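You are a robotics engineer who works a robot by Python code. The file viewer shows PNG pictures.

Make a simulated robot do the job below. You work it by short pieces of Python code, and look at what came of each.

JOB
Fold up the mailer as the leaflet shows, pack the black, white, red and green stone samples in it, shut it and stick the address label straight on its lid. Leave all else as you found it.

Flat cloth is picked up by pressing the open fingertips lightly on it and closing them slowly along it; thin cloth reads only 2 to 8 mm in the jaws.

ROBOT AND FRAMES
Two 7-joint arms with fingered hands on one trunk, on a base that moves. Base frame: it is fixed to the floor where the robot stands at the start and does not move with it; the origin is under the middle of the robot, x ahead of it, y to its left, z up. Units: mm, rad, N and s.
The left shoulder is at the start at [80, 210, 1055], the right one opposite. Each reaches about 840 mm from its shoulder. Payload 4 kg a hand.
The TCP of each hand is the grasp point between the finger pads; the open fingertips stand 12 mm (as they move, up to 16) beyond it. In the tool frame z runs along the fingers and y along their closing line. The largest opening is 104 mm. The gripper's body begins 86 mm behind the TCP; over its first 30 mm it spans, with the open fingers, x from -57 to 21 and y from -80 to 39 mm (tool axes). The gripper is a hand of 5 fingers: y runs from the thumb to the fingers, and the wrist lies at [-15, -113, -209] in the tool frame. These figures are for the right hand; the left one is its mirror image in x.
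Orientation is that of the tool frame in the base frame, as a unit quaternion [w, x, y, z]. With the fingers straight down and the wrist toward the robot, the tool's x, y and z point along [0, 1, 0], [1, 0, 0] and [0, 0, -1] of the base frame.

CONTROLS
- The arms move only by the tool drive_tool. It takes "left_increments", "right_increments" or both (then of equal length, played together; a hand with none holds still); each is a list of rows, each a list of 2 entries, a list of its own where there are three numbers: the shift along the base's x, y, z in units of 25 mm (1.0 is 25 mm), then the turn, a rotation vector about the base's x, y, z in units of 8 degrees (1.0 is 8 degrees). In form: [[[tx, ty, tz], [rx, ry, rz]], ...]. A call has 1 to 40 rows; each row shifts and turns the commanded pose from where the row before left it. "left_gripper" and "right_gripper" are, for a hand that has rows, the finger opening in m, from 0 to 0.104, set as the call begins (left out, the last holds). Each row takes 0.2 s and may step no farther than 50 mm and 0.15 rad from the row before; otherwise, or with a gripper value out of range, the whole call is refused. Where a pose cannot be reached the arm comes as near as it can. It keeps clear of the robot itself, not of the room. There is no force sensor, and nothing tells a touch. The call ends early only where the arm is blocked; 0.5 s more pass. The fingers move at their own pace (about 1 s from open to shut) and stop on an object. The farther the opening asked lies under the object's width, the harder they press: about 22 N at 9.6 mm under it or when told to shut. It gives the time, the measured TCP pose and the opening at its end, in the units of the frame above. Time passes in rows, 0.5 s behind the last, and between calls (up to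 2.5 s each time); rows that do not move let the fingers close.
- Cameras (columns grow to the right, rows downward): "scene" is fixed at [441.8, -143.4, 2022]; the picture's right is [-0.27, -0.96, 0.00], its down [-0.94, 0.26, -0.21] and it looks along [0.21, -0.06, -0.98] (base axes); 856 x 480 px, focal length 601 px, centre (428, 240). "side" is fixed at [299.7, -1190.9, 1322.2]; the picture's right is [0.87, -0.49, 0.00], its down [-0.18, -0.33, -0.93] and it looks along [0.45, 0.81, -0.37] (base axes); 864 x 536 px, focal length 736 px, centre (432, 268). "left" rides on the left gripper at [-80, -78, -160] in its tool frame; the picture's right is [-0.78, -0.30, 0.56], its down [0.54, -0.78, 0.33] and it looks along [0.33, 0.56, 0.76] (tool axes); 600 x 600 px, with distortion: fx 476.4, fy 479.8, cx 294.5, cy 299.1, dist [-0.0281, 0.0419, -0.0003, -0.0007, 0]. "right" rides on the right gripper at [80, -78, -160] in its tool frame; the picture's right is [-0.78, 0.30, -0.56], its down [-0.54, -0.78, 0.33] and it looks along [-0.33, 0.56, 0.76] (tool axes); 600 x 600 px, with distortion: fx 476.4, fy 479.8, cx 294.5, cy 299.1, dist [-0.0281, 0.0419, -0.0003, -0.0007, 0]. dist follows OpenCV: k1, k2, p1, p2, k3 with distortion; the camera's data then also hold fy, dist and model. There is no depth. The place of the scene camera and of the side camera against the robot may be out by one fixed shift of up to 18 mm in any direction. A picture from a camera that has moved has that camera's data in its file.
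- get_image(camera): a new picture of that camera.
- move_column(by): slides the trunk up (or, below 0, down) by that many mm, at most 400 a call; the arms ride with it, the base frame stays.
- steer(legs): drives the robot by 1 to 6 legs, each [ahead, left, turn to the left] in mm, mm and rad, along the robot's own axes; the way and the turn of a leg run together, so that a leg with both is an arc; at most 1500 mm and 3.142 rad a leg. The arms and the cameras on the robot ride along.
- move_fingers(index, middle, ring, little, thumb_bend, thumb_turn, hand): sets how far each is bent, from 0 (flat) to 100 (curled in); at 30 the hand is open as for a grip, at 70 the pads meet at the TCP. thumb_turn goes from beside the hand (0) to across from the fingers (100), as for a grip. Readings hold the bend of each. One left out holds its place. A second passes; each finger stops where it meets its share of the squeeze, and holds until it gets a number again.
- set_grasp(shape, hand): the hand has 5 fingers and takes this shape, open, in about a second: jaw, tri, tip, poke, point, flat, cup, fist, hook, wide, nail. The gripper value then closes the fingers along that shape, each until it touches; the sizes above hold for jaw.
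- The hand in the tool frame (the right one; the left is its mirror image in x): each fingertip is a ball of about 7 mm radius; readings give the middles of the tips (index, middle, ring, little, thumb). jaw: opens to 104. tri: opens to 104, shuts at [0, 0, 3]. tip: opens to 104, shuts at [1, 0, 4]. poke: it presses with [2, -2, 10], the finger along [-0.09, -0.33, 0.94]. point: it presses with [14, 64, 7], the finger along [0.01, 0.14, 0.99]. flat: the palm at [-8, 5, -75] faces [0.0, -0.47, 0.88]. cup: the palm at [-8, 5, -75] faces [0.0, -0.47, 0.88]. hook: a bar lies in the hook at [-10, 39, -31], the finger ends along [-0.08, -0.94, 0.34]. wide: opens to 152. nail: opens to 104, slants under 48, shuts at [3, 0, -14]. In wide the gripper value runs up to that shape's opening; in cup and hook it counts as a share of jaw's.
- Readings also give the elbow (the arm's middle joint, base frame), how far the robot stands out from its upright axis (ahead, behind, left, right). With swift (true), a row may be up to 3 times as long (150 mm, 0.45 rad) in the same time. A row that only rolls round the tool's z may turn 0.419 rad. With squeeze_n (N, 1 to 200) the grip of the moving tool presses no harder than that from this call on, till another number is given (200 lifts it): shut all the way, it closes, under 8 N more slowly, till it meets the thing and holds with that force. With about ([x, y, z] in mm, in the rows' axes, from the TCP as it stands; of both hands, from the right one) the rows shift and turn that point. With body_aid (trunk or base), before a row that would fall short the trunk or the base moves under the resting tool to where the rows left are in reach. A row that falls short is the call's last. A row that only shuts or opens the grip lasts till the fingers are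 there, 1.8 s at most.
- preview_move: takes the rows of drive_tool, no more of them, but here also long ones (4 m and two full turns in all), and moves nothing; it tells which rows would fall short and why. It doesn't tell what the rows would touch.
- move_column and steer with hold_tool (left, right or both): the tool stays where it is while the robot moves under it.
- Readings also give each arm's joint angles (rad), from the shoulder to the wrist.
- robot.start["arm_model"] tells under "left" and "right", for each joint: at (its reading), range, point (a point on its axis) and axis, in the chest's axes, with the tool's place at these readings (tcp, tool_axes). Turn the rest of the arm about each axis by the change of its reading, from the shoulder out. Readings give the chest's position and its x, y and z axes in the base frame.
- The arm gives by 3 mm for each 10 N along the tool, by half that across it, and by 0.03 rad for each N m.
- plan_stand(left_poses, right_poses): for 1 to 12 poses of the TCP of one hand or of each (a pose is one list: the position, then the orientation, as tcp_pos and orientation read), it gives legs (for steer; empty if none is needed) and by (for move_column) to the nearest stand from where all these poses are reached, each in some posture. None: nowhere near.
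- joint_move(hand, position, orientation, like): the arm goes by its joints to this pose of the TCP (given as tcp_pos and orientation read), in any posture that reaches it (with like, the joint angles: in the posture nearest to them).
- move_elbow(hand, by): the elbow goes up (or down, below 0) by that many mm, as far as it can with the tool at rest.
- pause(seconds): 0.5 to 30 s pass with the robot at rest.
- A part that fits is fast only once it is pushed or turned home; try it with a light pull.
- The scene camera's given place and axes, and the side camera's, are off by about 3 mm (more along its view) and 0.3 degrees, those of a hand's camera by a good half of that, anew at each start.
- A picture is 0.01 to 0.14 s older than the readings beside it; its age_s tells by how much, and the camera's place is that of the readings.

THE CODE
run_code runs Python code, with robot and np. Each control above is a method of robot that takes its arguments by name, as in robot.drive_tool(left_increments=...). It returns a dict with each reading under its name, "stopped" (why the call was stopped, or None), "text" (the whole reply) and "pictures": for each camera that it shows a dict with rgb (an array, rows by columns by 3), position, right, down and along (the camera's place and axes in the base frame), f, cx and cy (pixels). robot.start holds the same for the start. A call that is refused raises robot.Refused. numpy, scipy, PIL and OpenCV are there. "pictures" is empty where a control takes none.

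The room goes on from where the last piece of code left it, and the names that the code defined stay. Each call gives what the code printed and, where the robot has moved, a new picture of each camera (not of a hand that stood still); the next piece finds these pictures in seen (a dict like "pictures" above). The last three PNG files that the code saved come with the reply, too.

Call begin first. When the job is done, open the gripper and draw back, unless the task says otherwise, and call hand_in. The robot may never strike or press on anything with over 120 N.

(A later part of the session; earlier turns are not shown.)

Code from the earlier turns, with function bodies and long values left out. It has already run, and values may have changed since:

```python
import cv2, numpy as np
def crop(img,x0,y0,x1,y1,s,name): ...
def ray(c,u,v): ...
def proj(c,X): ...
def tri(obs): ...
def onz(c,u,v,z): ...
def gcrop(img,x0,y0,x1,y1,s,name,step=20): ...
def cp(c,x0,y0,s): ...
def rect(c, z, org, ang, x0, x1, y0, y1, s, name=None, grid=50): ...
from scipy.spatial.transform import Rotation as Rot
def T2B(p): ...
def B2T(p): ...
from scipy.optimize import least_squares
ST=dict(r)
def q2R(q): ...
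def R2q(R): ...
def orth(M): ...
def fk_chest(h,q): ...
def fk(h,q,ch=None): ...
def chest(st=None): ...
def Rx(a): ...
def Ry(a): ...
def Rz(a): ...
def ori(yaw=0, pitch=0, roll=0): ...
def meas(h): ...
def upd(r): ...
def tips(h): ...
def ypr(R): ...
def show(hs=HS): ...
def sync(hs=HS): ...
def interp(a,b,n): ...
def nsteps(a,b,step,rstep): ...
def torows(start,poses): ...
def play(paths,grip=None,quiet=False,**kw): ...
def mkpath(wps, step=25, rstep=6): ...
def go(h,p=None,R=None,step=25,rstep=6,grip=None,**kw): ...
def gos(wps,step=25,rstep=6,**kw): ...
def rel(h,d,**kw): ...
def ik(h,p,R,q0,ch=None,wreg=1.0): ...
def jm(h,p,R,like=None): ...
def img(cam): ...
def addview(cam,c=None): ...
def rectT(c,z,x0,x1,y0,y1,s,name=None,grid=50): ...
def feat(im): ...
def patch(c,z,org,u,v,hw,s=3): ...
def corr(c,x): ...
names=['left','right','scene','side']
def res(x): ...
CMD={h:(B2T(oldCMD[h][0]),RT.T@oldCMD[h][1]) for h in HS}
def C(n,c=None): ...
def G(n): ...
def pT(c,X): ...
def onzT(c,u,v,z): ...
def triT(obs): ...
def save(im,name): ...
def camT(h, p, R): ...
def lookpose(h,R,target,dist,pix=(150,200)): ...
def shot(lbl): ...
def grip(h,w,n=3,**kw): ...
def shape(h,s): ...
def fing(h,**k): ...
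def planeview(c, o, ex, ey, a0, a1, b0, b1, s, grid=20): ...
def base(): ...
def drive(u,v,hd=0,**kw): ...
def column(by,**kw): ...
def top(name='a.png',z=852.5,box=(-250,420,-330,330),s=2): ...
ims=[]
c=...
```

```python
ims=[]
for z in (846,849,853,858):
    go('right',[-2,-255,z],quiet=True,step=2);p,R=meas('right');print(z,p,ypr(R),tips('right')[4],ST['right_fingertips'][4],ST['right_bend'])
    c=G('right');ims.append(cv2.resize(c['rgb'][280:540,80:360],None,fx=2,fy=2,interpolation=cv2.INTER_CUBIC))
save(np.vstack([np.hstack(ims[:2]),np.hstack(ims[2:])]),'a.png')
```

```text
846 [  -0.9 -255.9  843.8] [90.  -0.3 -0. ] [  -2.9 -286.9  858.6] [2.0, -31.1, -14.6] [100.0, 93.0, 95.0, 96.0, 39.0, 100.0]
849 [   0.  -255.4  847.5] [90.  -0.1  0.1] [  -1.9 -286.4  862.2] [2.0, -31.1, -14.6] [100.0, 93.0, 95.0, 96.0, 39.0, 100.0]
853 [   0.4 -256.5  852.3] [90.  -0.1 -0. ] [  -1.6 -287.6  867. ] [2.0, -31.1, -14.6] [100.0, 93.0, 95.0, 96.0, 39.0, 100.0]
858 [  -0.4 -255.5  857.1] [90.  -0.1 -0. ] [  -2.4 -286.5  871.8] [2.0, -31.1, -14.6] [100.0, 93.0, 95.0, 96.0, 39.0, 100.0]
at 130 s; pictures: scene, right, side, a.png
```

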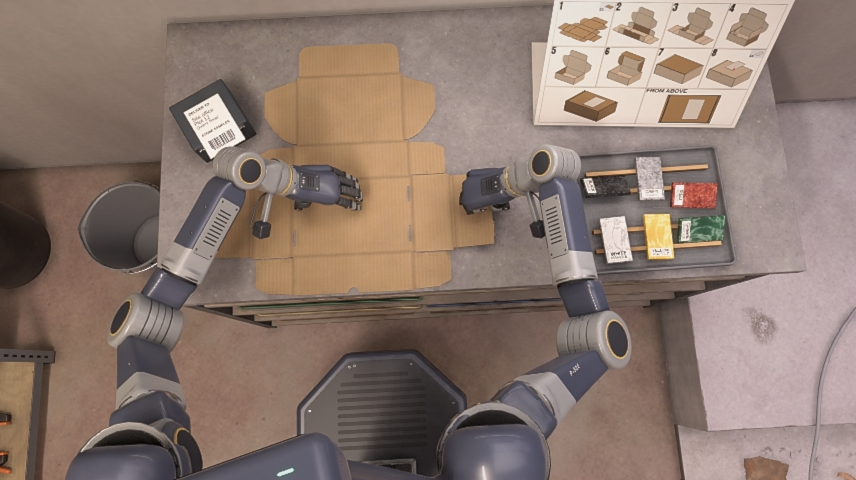

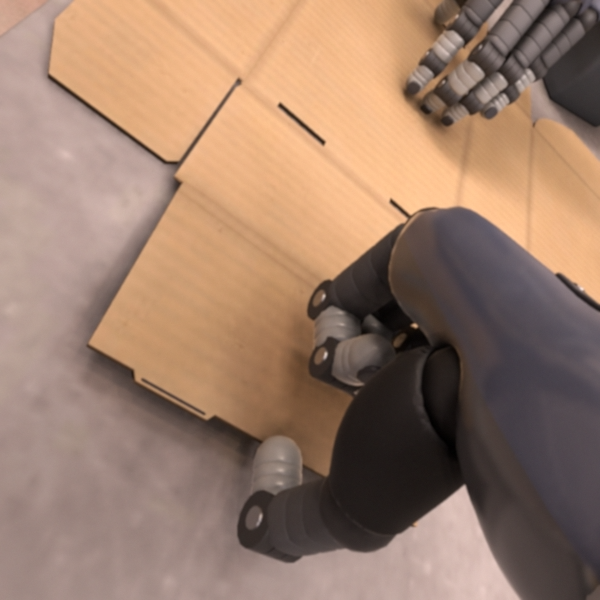

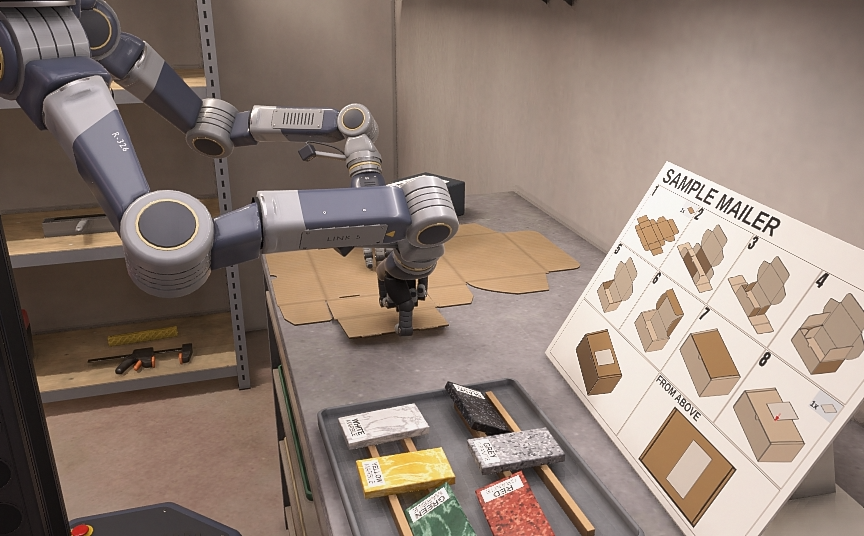

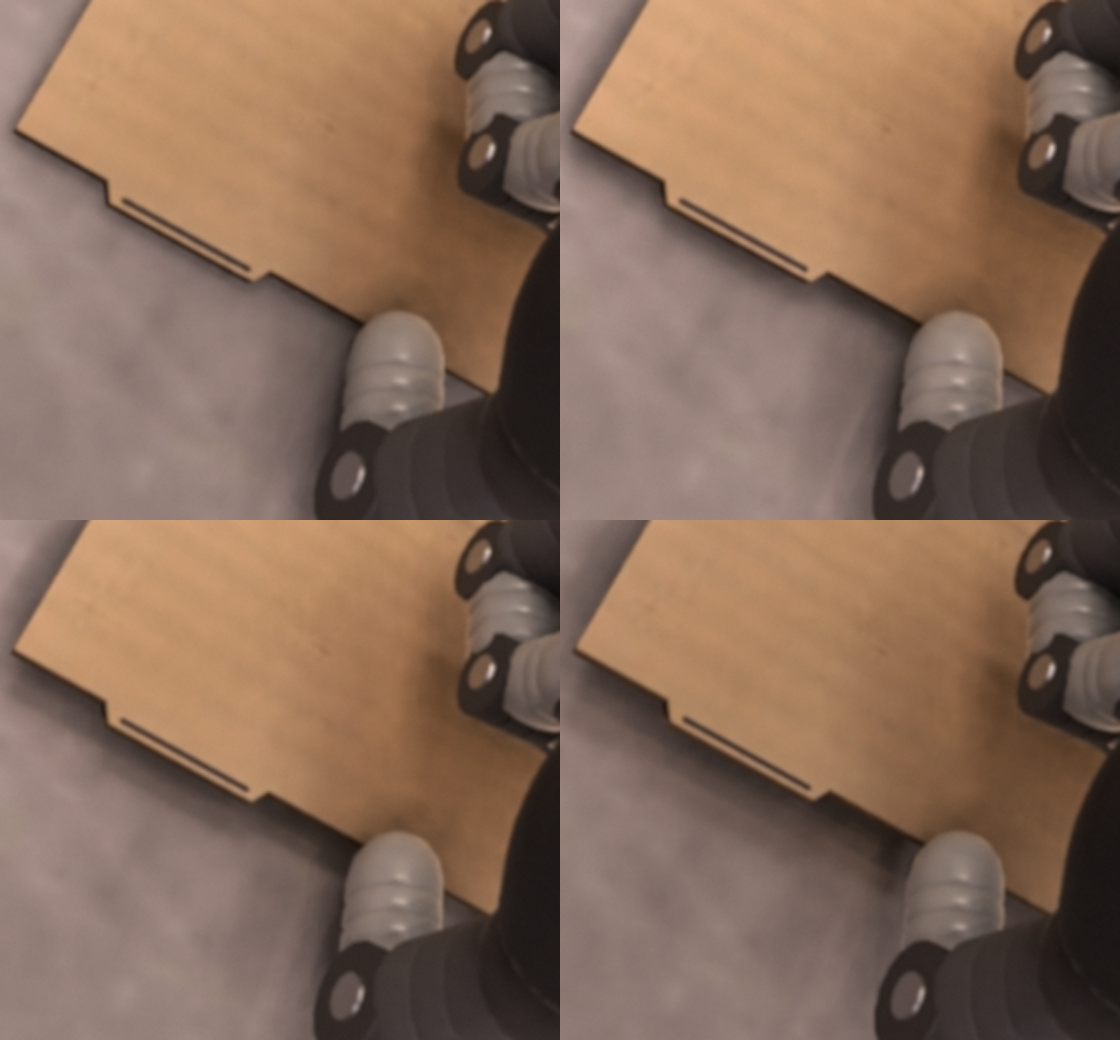

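```python
go('right',[-2,-256,844],step=5,quiet=True);go('right',[-2,-272,845],step=5,quiet=True);go('right',[-2,-275,920],step=20,quiet=True)
TH=np.array([1.0,-29.8,-14.9])
def tp(tip,R,off): return np.array(tip,float)-R@np.array(off,float)
go('right',[-100,-200,930],ori(30),quiet=True)
R=ori(0)
go('right',tp([-172,-70,900],R,TH),R)
print(ST['right_fingertips'],B2T(ST['right_elbow']))
c=G('right');rectT(c,852.5,-200,-40,-140,60,5,'a.png',10);
```

```text
right p [-141.3  -71.6  883.5] ypr [ 0.1  0.  -0.3] err [ 0.9 -0.6 -1.6] dR 0.3 w 35.2 q [1.43, 0.28, -2.22, 2.11, -0.26, -1.5, 0.82]
[[6.8, -6.0, -58.5], [-8.4, -2.6, -47.3], [-24.9, -7.1, -55.1], [-36.1, -8.1, -62.4], [1.1, -30.0, -15.2]] [-422.3 -306.1  969.7]
at 140 s; pictures: scene, right, side, a.png
```

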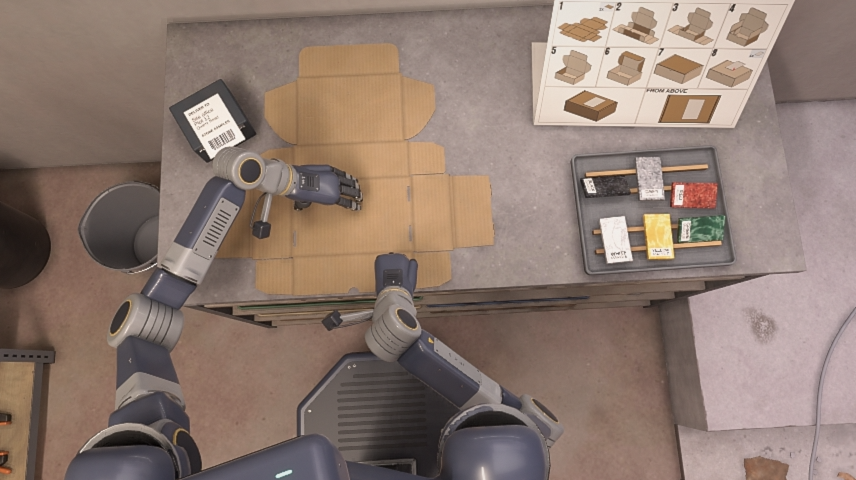

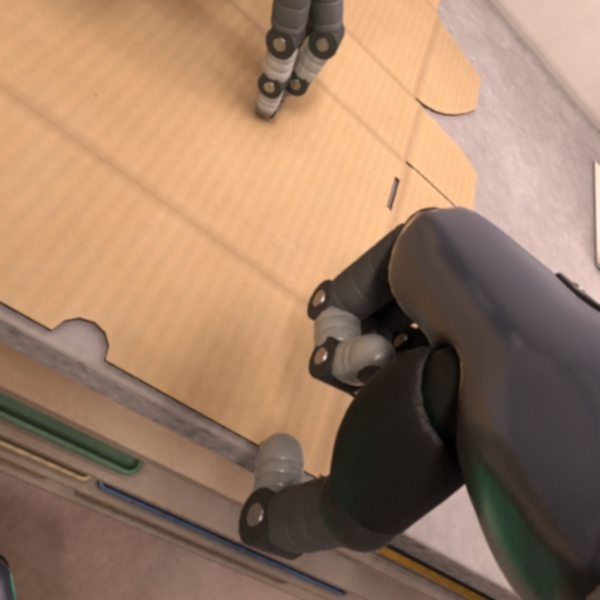

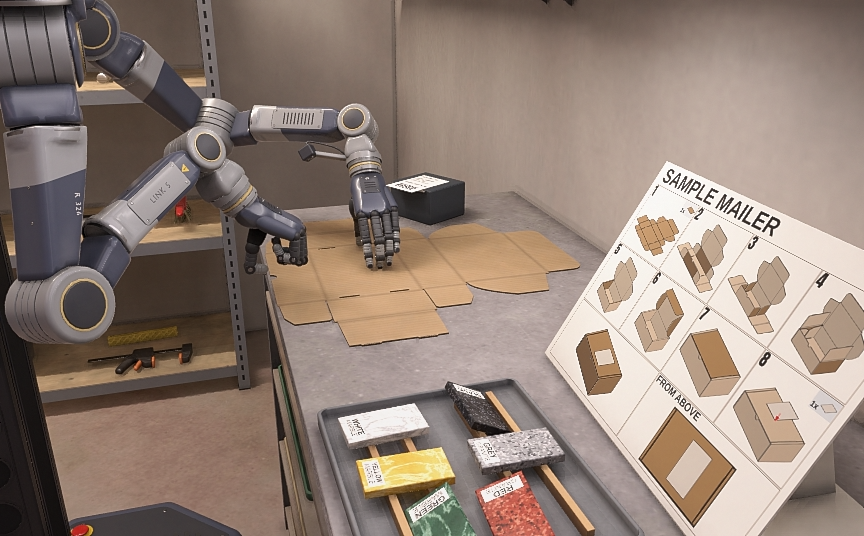

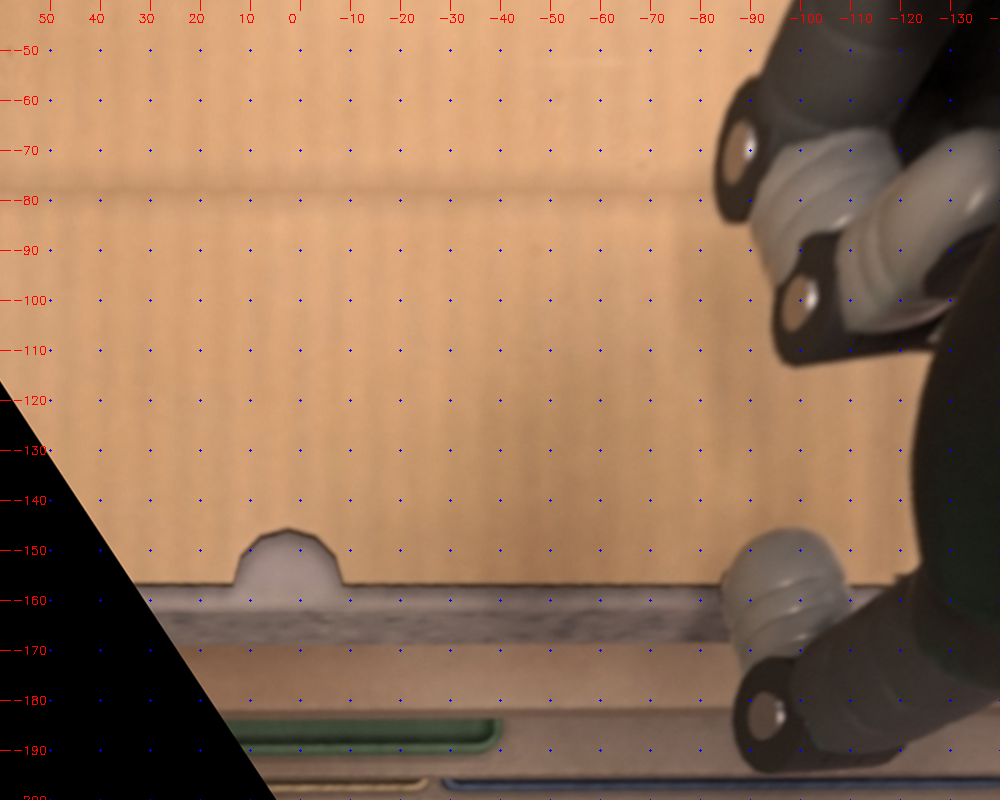

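```python
def tgo(h,tip,R,off,**kw): return go(h,tp(tip,R,off),R,**kw)
def tipr(h='right',i=4):
    print('  tip',tips(h)[i],'local',ST[h+'_fingertips'][i],'err',meas(h)[0]-CMD[h][0])
go('left',[20,50,860.5],quiet=True)
tgo('right',[-166,-70,864],R,TH,step=12,quiet=True);tipr()
tgo('right',[-164,-70,859.5],R,TH,step=3,quiet=True);tipr()
tgo('right',[-162,-70,858],R,TH,step=3,quiet=True);tipr()
tgo('right',[-158.5,-70,858],R,TH,step=2,quiet=True);tipr()
def arc(hinge,er,r,n,th):
    # point at radius r along the panel and n along its inner normal; er = horizontal direction of the flat panel
    er=np.array(er,float);t=np.radians(th);ez=np.array([0,0,1.])
    return np.array(hinge,float)+r*(er*np.cos(t)+ez*np.sin(t))+n*(-er*np.sin(t)+ez*np.cos(t))
HF=[-78.5,-70,851.5]
# keep the edge (r=78.5) at the same place relative to the thumb
rel0=np.array([-158.5,-70,858.5])-arc(HF,[-1,0,0],78.5,0,0)
play({'right':[(tp(arc(HF,[-1,0,0],78.5,0,t)+rel0,R,TH),R) for t in np.arange(2,21,2)]});tipr()
```

```text
tip [-166.6  -69.2  863.6] local [1.1, -30.0, -15.2] err [-0.4  0.8 -0.8]
  tip [-163.6  -68.8  859.6] local [1.1, -30.0, -15.2] err [ 0.6  1.2 -0.3]
  tip [-162.   -68.8  858. ] local [1.1, -30.0, -15.2] err [ 0.2  1.2 -0.3]
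  tip [-160.4  -68.2  859.1] local [1.0, -31.1, -14.6] err [-0.7  1.9  1.2]
right p [-123.1  -70.2  869.6] ypr [ 0.2 -0.3 -0.2] err [ 0.9  0.8 -0.8] dR 0.4 w 35.5 q [1.41, 0.24, -2.15, 2.04, -0.25, -1.44, 0.77]
  tip [-153.   -69.   885.1] local [1.2, -30.0, -15.3] err [ 0.9  0.8 -0.8]
at 148 s; pictures: scene, right, side
```

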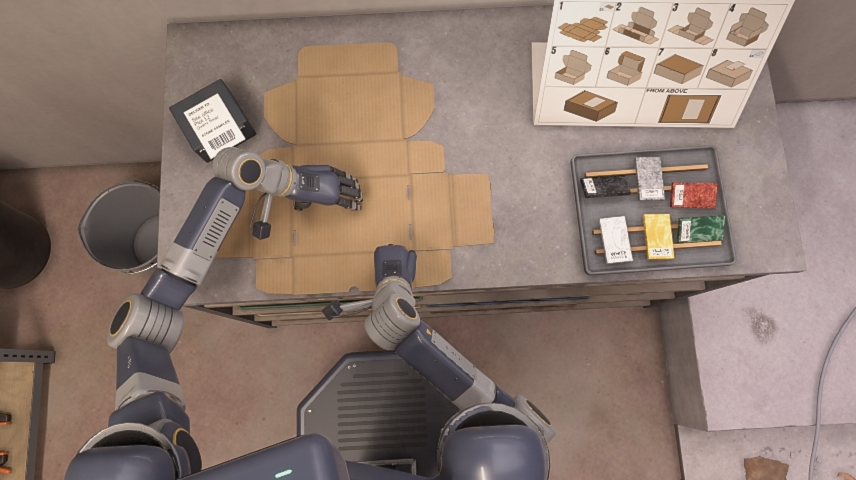

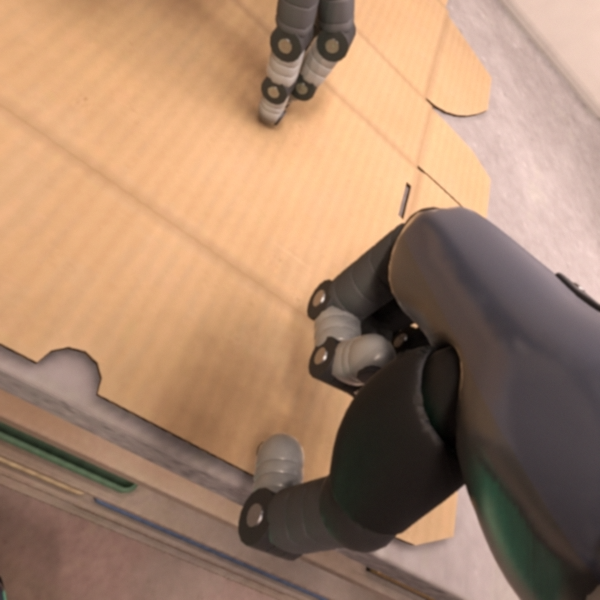

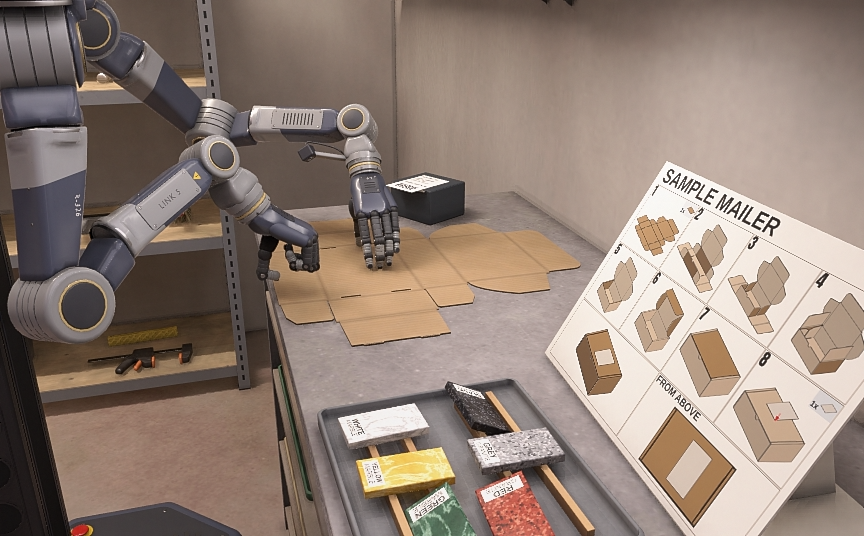

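```python
def mir(poly,su=1,sv=1): return [(u*su,v*sv) for u,v in poly]
EAR=[(82.5,119.5),(83,190),(86,195),(139,195),(150.5,172),(154,119.5)]
WING=[(160,112),(161,122),(166,135),(176,148),(190,160),(225,181),(280,181),(303,112)]
SIDE=[(-79.5,123),(-79.5,201),(79.5,201),(79.5,123)]
SPINE=[(-76.5,201),(-76.5,208),(76.5,208),(76.5,201)]
ROLL=[(-76.5,208),(-73,284.5),(-56,284.5),(-54,287.5),(-30,287.5),(-28,284.5),(28,284.5),(30,287.5),(54,287.5),(56,284.5),(73,284.5),(76.5,208)]
# name: (parent, hinge point, outward direction, polygon)
PAN={'base':(None,None,None,[(-78.5,-123),(-78.5,123),(78.5,123),(78.5,-123)]),
'F':('base',(-78.5,0),(-1,0),[(-78.5,119.5),(-157,119.5),(-157,11),(-146,0),(-157,-11),(-157,-119.5),(-78.5,-119.5)]),
'B':('base',(78.5,0),(1,0),[(78.5,119.5),(157,119.5),(157,-119.5),(78.5,-119.5)]),
'lid':('B',(157,0),(1,0),[(157,112),(311,112),(311,-112),(157,-112)]),
'tuck':('lid',(311,0),(1,0),[(311,107),(365,107),(378,102),(383,89),(383,-89),(378,-102),(365,-107),(311,-107)])}
for s,sv in (('L',1),('R',-1)):
    PAN['eF'+s]=('F',(0,119.5*sv),(0,sv),mir(EAR,-1,sv));PAN['eB'+s]=('B',(0,119.5*sv),(0,sv),mir(EAR,1,sv))
    PAN['w'+s]=('lid',(0,112*sv),(0,sv),mir(WING,1,sv));PAN['s'+s]=('base',(0,123*sv),(0,sv),mir(SIDE,1,sv))
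    PAN['p'+s]=('s'+s,(0,201*sv),(0,sv),mir(SPINE,1,sv));PAN['r'+s]=('p'+s,(0,208*sv),(0,sv),mir(ROLL,1,sv))
M={k:0. for k in PAN if k!='base'};M.update(u=0.,v=2.5,yaw=0.,z=851.5,tu=0.,tv=0.)
def frames(M):
    F={'base':(Rz(M['yaw'])@Ry(M['tu'])@Rx(M['tv']),np.array([M['u'],M['v'],M['z']]))}
    for k,(par,hp,d,poly) in PAN.items():
        if par is None: continue
        ax=np.cross([d[0],d[1],0],[0,0,1.]);Rk=Rot.from_rotvec(ax*np.radians(M[k])).as_matrix();hp3=np.array([hp[0],hp[1],0.])
        Rp,tp_=F[par];F[k]=(Rp@Rk,Rp@(hp3-Rk@hp3)+tp_)
    return F
def PP(M,k,u,v,n=0,F=None):
    R,t=(F or frames(M))[k];return R@np.array([u,v,n],float)+t
def poly3(M,k,F=None,n=0):
    R,t=(F or frames(M))[k];p=np.array(PAN[k][3],float);return np.c_[p,np.full(len(p),n)]@R.T+t
def over(c,M,box=None,s=2,name=None,ks=None,pts=None):
    H,W=c['rgb'].shape[:2];x0,y0,x1,y1=box or (0,0,W,H)
    im=cv2.resize(c['rgb'][y0:y1,x0:x1],None,fx=s,fy=s,interpolation=cv2.INTER_CUBIC).copy()
    if M is not None:
        F=frames(M)
        for k in (ks or PAN):
            X=poly3(M,k,F);X=np.vstack([X,X[:1]]);X=np.vstack([np.linspace(X[i],X[i+1],6) for i in range(len(X)-1)])
            dep=(T2B(X)-c['position'])@c['along'];p=(pT(c,X)-[x0,y0]+.5)*s-.5
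            off=np.linalg.norm(T2B(X)-c['position'],axis=1)
            for i in range(len(p)-1):
                if dep[i]>0.6*off[i] and dep[i+1]>0.6*off[i+1]: cv2.line(im,tuple(int(round(a*16)) for a in p[i]),tuple(int(round(a*16)) for a in p[i+1]),(0,90,255),1,cv2.LINE_AA,4)
    if pts is not None:
        for p in (pT(c,pts)-[x0,y0]+.5)*s-.5: cv2.circle(im,(int(p[0]),int(p[1])),3,(255,0,0),1)
    for x in range((x0//20+1)*20,x1,20):
        X=int((x-x0+0.5)*s); cv2.line(im,(X,0),(X,6),(255,0,0),1)
        if x%40==0 or s>=3: cv2.putText(im,str(x),(X-12,18),0,0.4,(255,0,0),1)
    for y in range((y0//20+1)*20,y1,20):
        Y=int((y-y0+0.5)*s); cv2.line(im,(0,Y),(6,Y),(255,0,0),1)
        if y%40==0 or s>=3: cv2.putText(im,str(y),(8,Y+4),0,0.4,(255,0,0),1)
    if name: save(im,name)
    return im
def pm(M): print({k:round(float(v),1) for k,v in M.items() if abs(v)>0.05})
def fitM(M,free,cor,prior=200):
    # cor: (cam,panel,(u,v),(px,py))
    x0=np.array([M[k] for k in free])
    def f(x):
        m=dict(M);m.update(zip(free,x));F=frames(m)
        return np.r_[np.concatenate([pT(c,PP(m,k,*uv,F=F))[0]-np.array(px) for c,k,uv,px in cor]),(x-x0)/prior]
    s=least_squares(f,x0,loss='soft_l1');M.update(zip(free,s.x));print('res',np.round(s.fun[:-len(free)],1).tolist());pm(M)
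def edgefit(M,free,cams,ks,rng=6,iters=3):
    # silhouette fit of the outer edges (cardboard inside, something grey outside)
    from scipy.ndimage import map_coordinates as mc
    for it in range(iters):
        F=frames(M);ob=[]
        for c in cams:
            ft=cv2.GaussianBlur(feat(c['rgb']),(0,0),0.7);H,W=ft.shape
            for k in ks:
                pl=np.array(PAN[k][3],float);cen=pl.mean(0)
                for i in range(len(pl)):
                    a,b=pl[i],pl[(i+1)%len(pl)];L=np.linalg.norm(b-a)
                    if L<15: continue
                    for t in np.linspace(.12,.88,int(L/8)):
                        q=a+(b-a)*t;X=PP(M,k,*q,F=F)
                        w=T2B(X)-c['position']
                        if w@c['along']<0.6*np.linalg.norm(w): continue
                        p,p2,p3=pT(c,[X,PP(M,k,*(q+(b-a)/L),F=F),PP(M,k,*(q+(cen-q)*.02),F=F)])
                        if not(rng+5<p[0]<W-rng-5 and rng+5<p[1]<H-rng-5): continue
                        d=(p2-p)/np.linalg.norm(p2-p);nr=np.array([-d[1],d[0]])
                        if nr@(p3-p)>0: nr=-nr
                        ts=np.arange(-rng-3,rng+3.01,.25);vals=mc(ft,[p[1]+ts*nr[1],p[0]+ts*nr[0]],order=1)
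                        g=vals[:-16]-vals[16:];j=np.argmax(g)
                        if g[j]>0.08 and vals[j]>0.13 and vals[j+16]<0.11 and 0<j<len(g)-1:
                            seg=vals[j:j+17];mid=(seg[0]+seg[-1])/2;jj=np.argmax(seg<mid);tt=ts[j+jj]-.25*(mid-seg[jj])/(seg[jj-1]-seg[jj]+1e-9)
                            ob.append((c,k,q,p+tt*nr,nr))
        x0=np.array([M[k] for k in free])
        def f(x):
            m=dict(M);m.update(zip(free,x));F=frames(m)
            return np.r_[[(pT(c,PP(m,k,*q,F=F))[0]-p)@nr for c,k,q,p,nr in ob],(x-x0)/30]
        s=least_squares(f,x0,loss='cauchy',f_scale=0.7);M.update(zip(free,s.x))
    print('n',len(ob),'med',round(float(np.median(abs(s.fun))),2),{k:round(float(M[k]),1) for k in free})
def look(*n): 
    global V
    V={k:G(k) for k in (n or names)};return V
look()
edgefit(M,['u','v','yaw'],[V['scene']],['tuck','wL','wR','rR','eBR'])
edgefit(M,['F','eFR','rR'],[V['side'],V['right'],V['left']],['F','eFR','eFL','rR'])
over(V['side'],M,(240,160,600,360),4,'a.png');over(V['scene'],M,(190,30,520,310),4,'b.png');
```

```text
n 131 med 0.18 {'u': 3.0, 'v': 2.4, 'yaw': 0.1}
n 110 med 0.44 {'F': -0.6, 'eFR': 0.9, 'rR': 0.5}
at 151 s; pictures: a.png, b.png
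```

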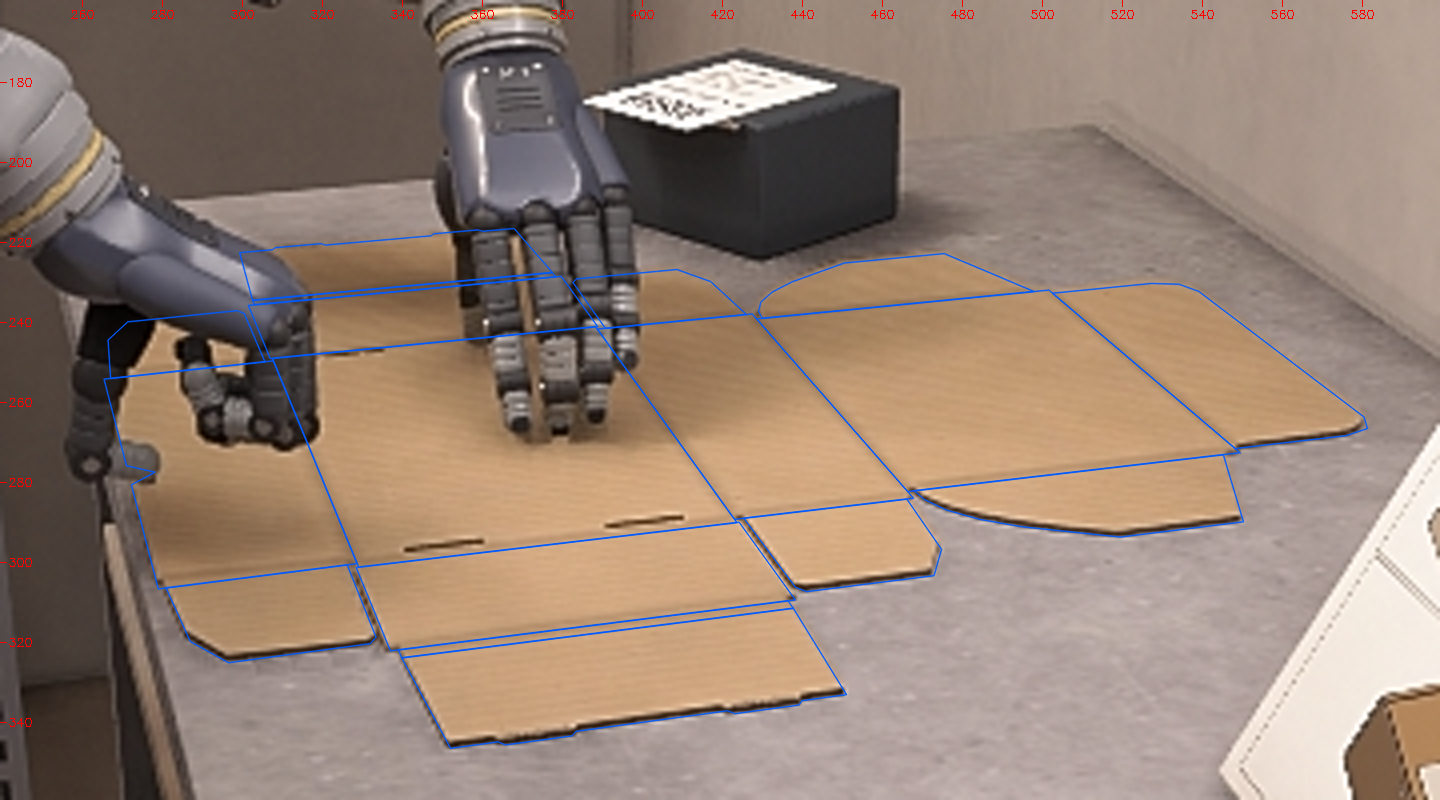

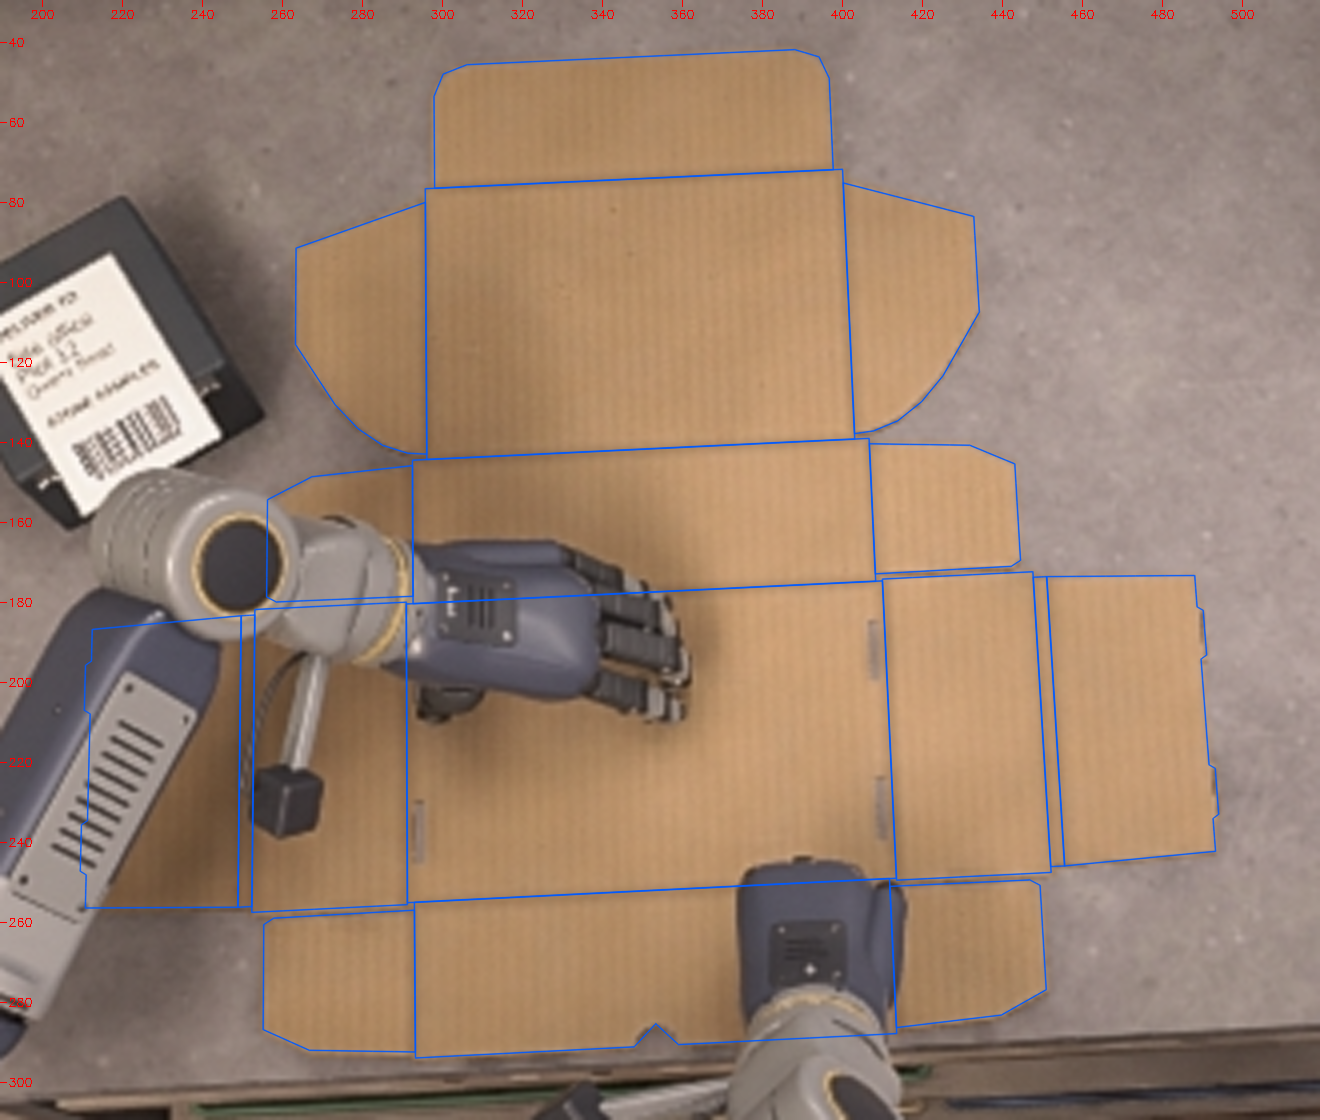

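```python
show();print(tips('left'),ST['left_fingertips'],ST['left_bend'],B2T(ST['chest position']))
for z in (860,859,858,857):
    go('left',[20,50,z],quiet=True);p,R_=meas('left');print(z,p,ypr(R_),tips('left')[:,2],ST['left_fingertips'])
```

```text
left p [ 20.6  48.4 863.1] ypr [-90.    0.7  -0. ] err [ 0.6 -1.6  2.6] dR 0.7 w 95.4 q [0.41, 0.87, -1.08, 1.09, 1.33, -1.29, -1.16]
right p [-123.1  -70.2  869.6] ypr [ 0.2 -0.3 -0.2] err [ 0.9  0.8 -0.8] dR 0.4 w 35.5 q [1.41, 0.24, -2.15, 2.04, -0.25, -1.44, 0.77]
[[ 13.4 -10.6 861.1]
 [ 31.9 -10.6 860.1]
 [ 47.6 -11.4 863.1]
 [ 63.1  -9.6 882.4]
 [ 20.7 108.2 861.2]] [[-7.2, 59.0, 2.7], [11.3, 59.0, 3.7], [27.0, 59.8, 0.7], [42.4, 58.3, -18.6], [0.1, -59.8, 1.2]] [30.0, 30.0, 30.0, 30.0, 34.0, 97.0] [-499.     2.7 1254. ]
860 [ 20.7  48.7 863.4] [-90.    0.7  -0. ] [861.4 860.4 863.4 882.7 861.5] [[-7.2, 59.0, 2.7], [11.3, 59.0, 3.7], [27.0, 59.8, 0.7], [42.4, 58.3, -18.6], [0.1, -59.8, 1.2]]
859 [ 20.7  48.6 863.3] [-90.    0.8   0.1] [861.4 860.4 863.5 882.8 861.3] [[-7.2, 59.0, 2.7], [11.3, 59.0, 3.7], [27.0, 59.8, 0.7], [42.4, 58.3, -18.6], [0.1, -59.8, 1.2]]
858 [ 20.5  48.1 863.9] [-90.    1.    0.1] [862.2 861.3 864.3 883.6 861.6] [[-7.2, 59.0, 2.7], [11.3, 59.0, 3.7], [27.0, 59.8, 0.7], [42.4, 58.3, -18.6], [0.1, -59.8, 1.2]]
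857 [ 20.6  48.  863.7] [-90.    1.1   0.2] [862.1 861.4 864.3 883.6 861.3] [[-7.2, 59.0, 2.7], [10.2, 59.5, 3.5], [27.0, 59.8, 0.7], [42.4, 58.3, -18.6], [0.1, -59.8, 1.2]]
at 154 s; pictures: scene, side
```

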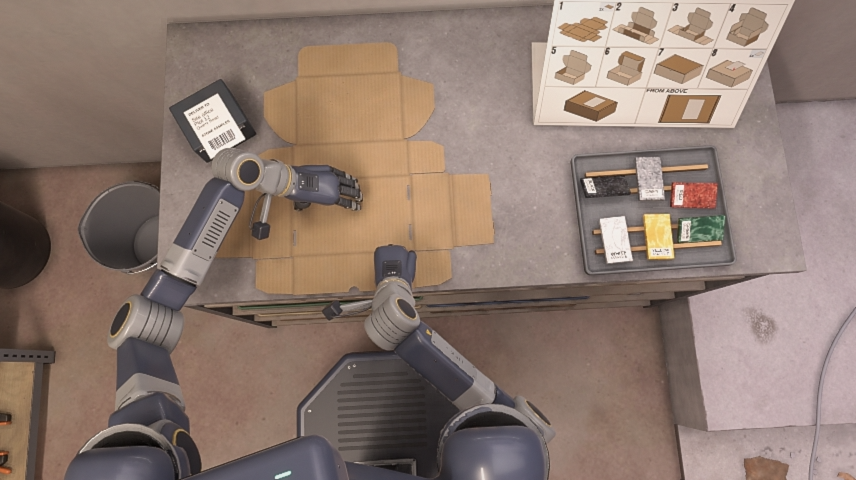

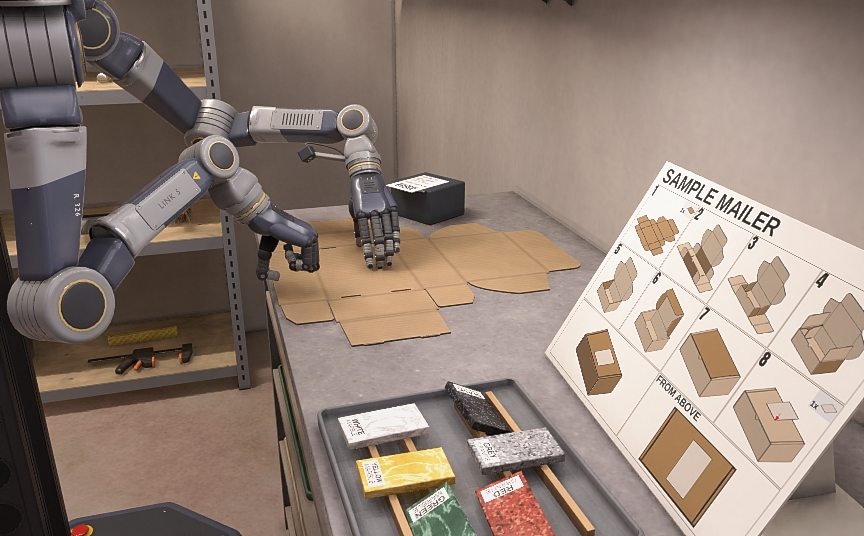

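```python
R=ori(0)
tgo('right',[-166,-70,872],R,TH,step=12,quiet=True)
tgo('right',[-163,-70,860],R,TH,step=4,quiet=True);tipr()
tgo('right',[-162,-70,857],R,TH,step=3,quiet=True);tipr()
ims=[]
def snap(h='right',box=(80,280,360,540),s=2):
    c=G(h);ims.append(cv2.resize(c['rgb'][box[1]:box[3],box[0]:box[2]],None,fx=s,fy=s,interpolation=cv2.INTER_CUBIC))
def mont(n=3,name='a.png'):
    L=ims+[np.zeros_like(ims[0])]*(-len(ims)%n);save(np.vstack([np.hstack(L[i:i+n]) for i in range(0,len(L),n)]),name)
for u,z in [(-159,857),(-157,857),(-155,857),(-155,861),(-155,864),(-154.5,868)]:
    tgo('right',[u,-70,z],R,TH,step=2,quiet=True);tipr();snap()
mont()
```

```text
tip [-162.4  -68.7  859.2] local [1.2, -30.0, -15.3] err [ 0.8  1.2 -1.2]
  tip [-163.2  -68.2  859.6] local [1.2, -30.0, -15.3] err [-1.   1.7  2.2]
  tip [-161.4  -66.8  859.9] local [1.2, -30.0, -15.3] err [-2.3  3.   2.3]
  tip [-160.7  -68.9  858. ] local [1.0, -31.2, -14.8] err [-2.4  1.2  0.9]
  tip [-161.3  -68.9  858. ] local [0.4, -32.7, -13.2] err [-3.5  1.8  2.5]
  tip [-160.2  -69.8  859.5] local [0.4, -32.7, -13.2] err [-2.4  0.8 -0. ]
  tip [-159.3  -69.6  860.9] local [0.4, -32.7, -13.2] err [-1.4  1.  -1.5]
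  tip [-158.6  -70.   864.3] local [0.4, -32.7, -13.2] err [-1.2  0.6 -2.1]
at 164 s; pictures: scene, right, side, a.png
```

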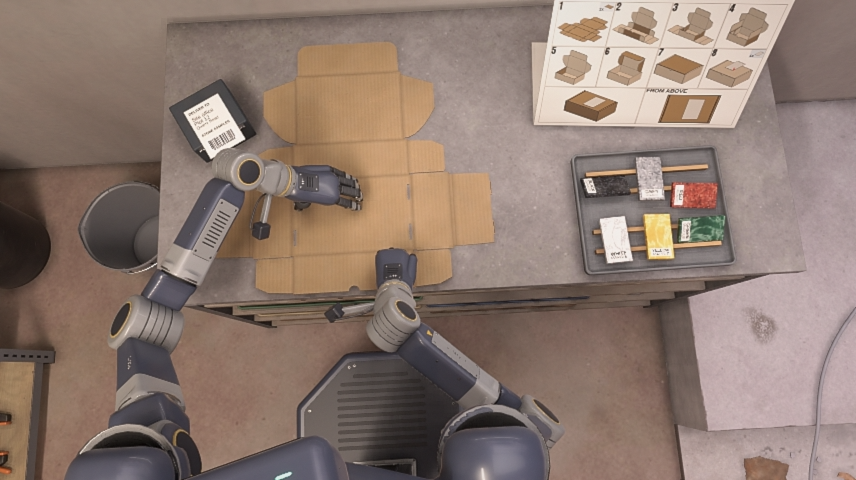

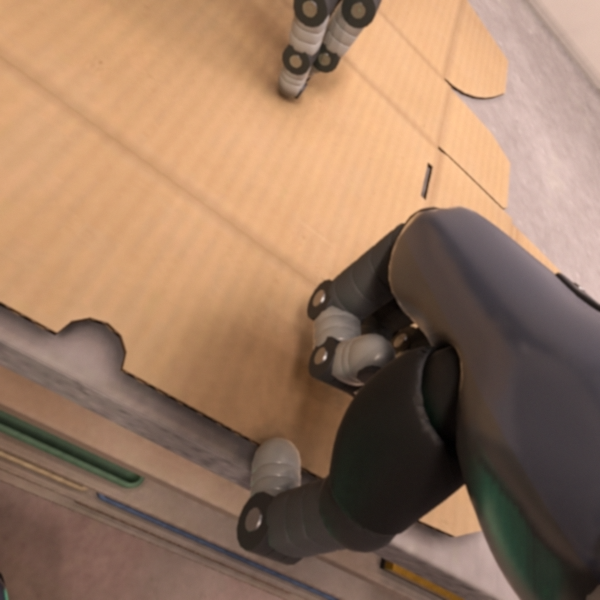

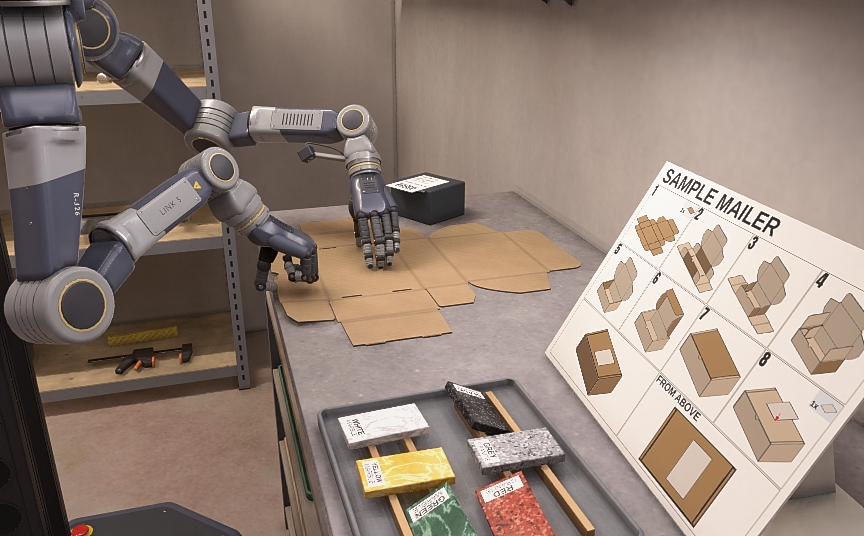

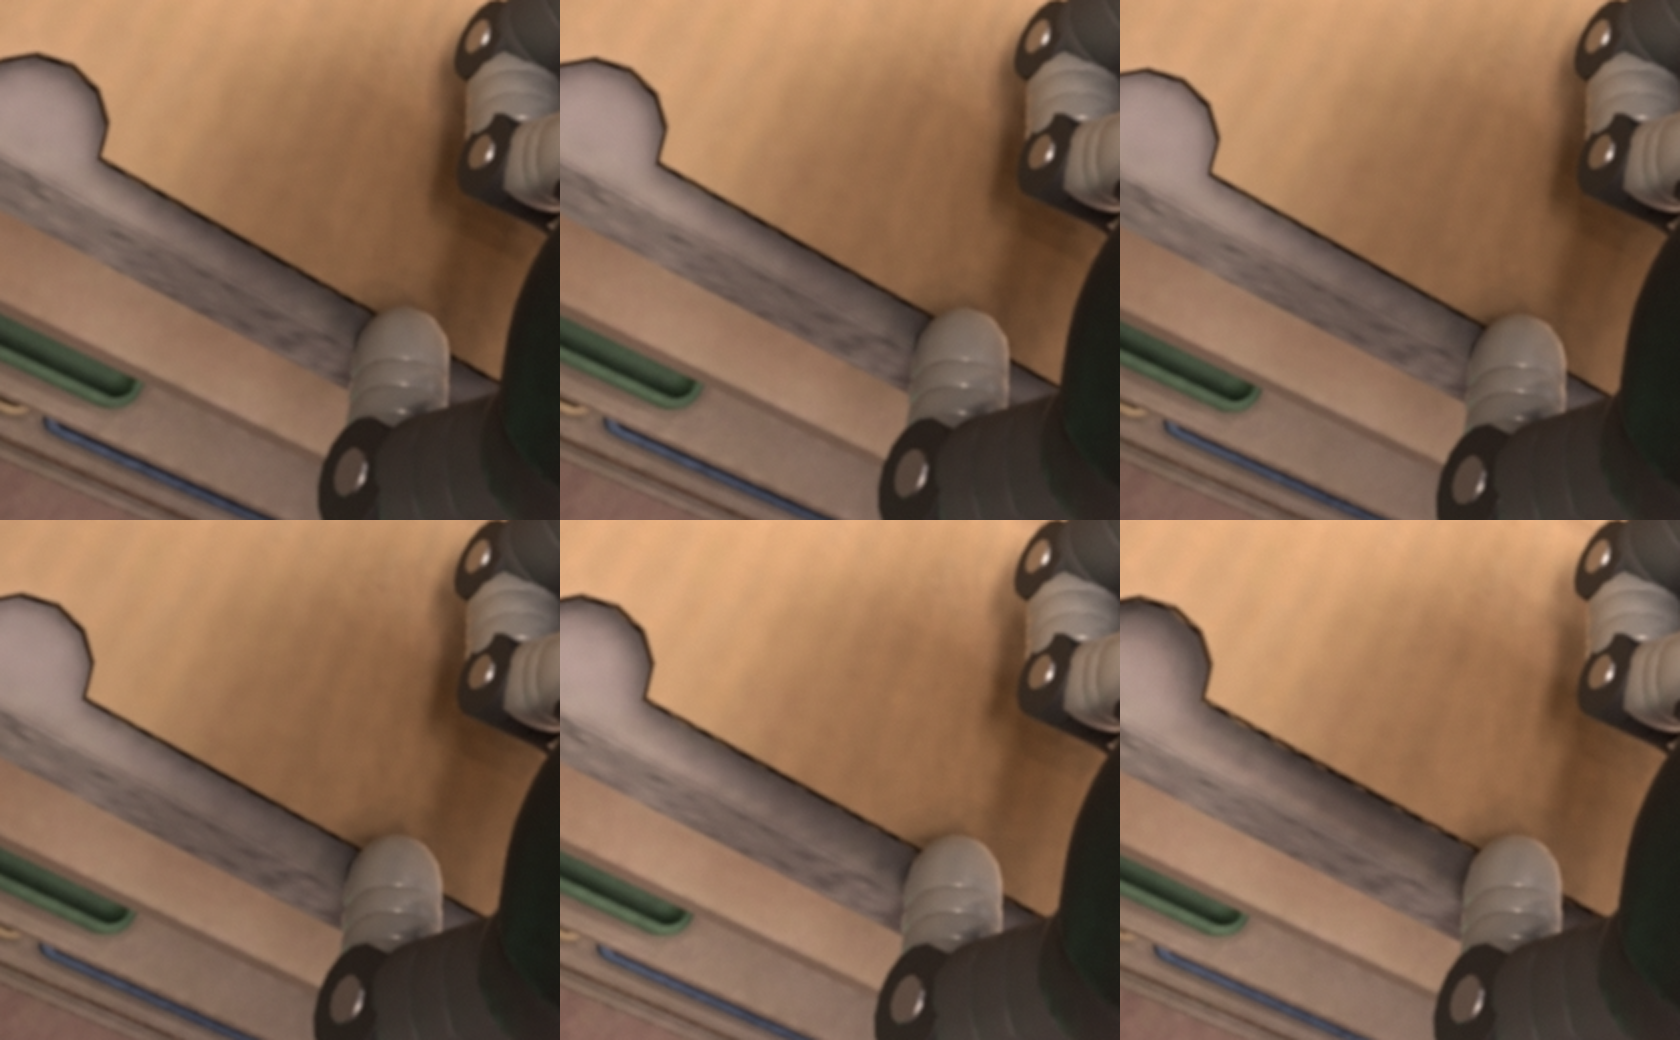

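```python
look('scene');edgefit(M,['u','v','yaw'],[V['scene']],['tuck','wL','wR','rR','eBR'])
HF=PP(M,'base',-78.5,-72);print(HF)
cur=CMD['right'][0]+R@TH
rel0=cur-arc(HF,[-1,0,0],78.5,0,4.5);print(rel0)
ims=[]
for t0,t1 in ((6,12),(14,20),(22,30),(32,40)):
    play({'right':[(tp(arc(HF,[-1,0,0],78.5,0,t)+rel0,R,TH),R) for t in np.arange(t0,t1+1,2)]},quiet=True);tipr();snap()
mont(2)
```

```text
n 130 med 0.2 {'u': 3.9, 'v': 2.2, 'yaw': 0.3}
[-74.2 -70.2 851.5]
[-2.   0.2 10.3]
  tip [-150.8  -68.7  877.9] local [0.8, -29.4, -14.7] err [ 1.8  1.5 -0.2]
  tip [-148.3  -69.6  888.3] local [0.8, -29.4, -14.7] err [ 1.3  0.6 -0.2]
  tip [-143.3  -68.7  900.8] local [0.8, -29.4, -14.7] err [ 0.5  1.5 -0.2]
  tip [-135.1  -69.8  911.3] local [0.8, -29.4, -14.7] err [ 0.8  0.4 -0.9]
at 173 s; pictures: scene, right, side, a.png
```

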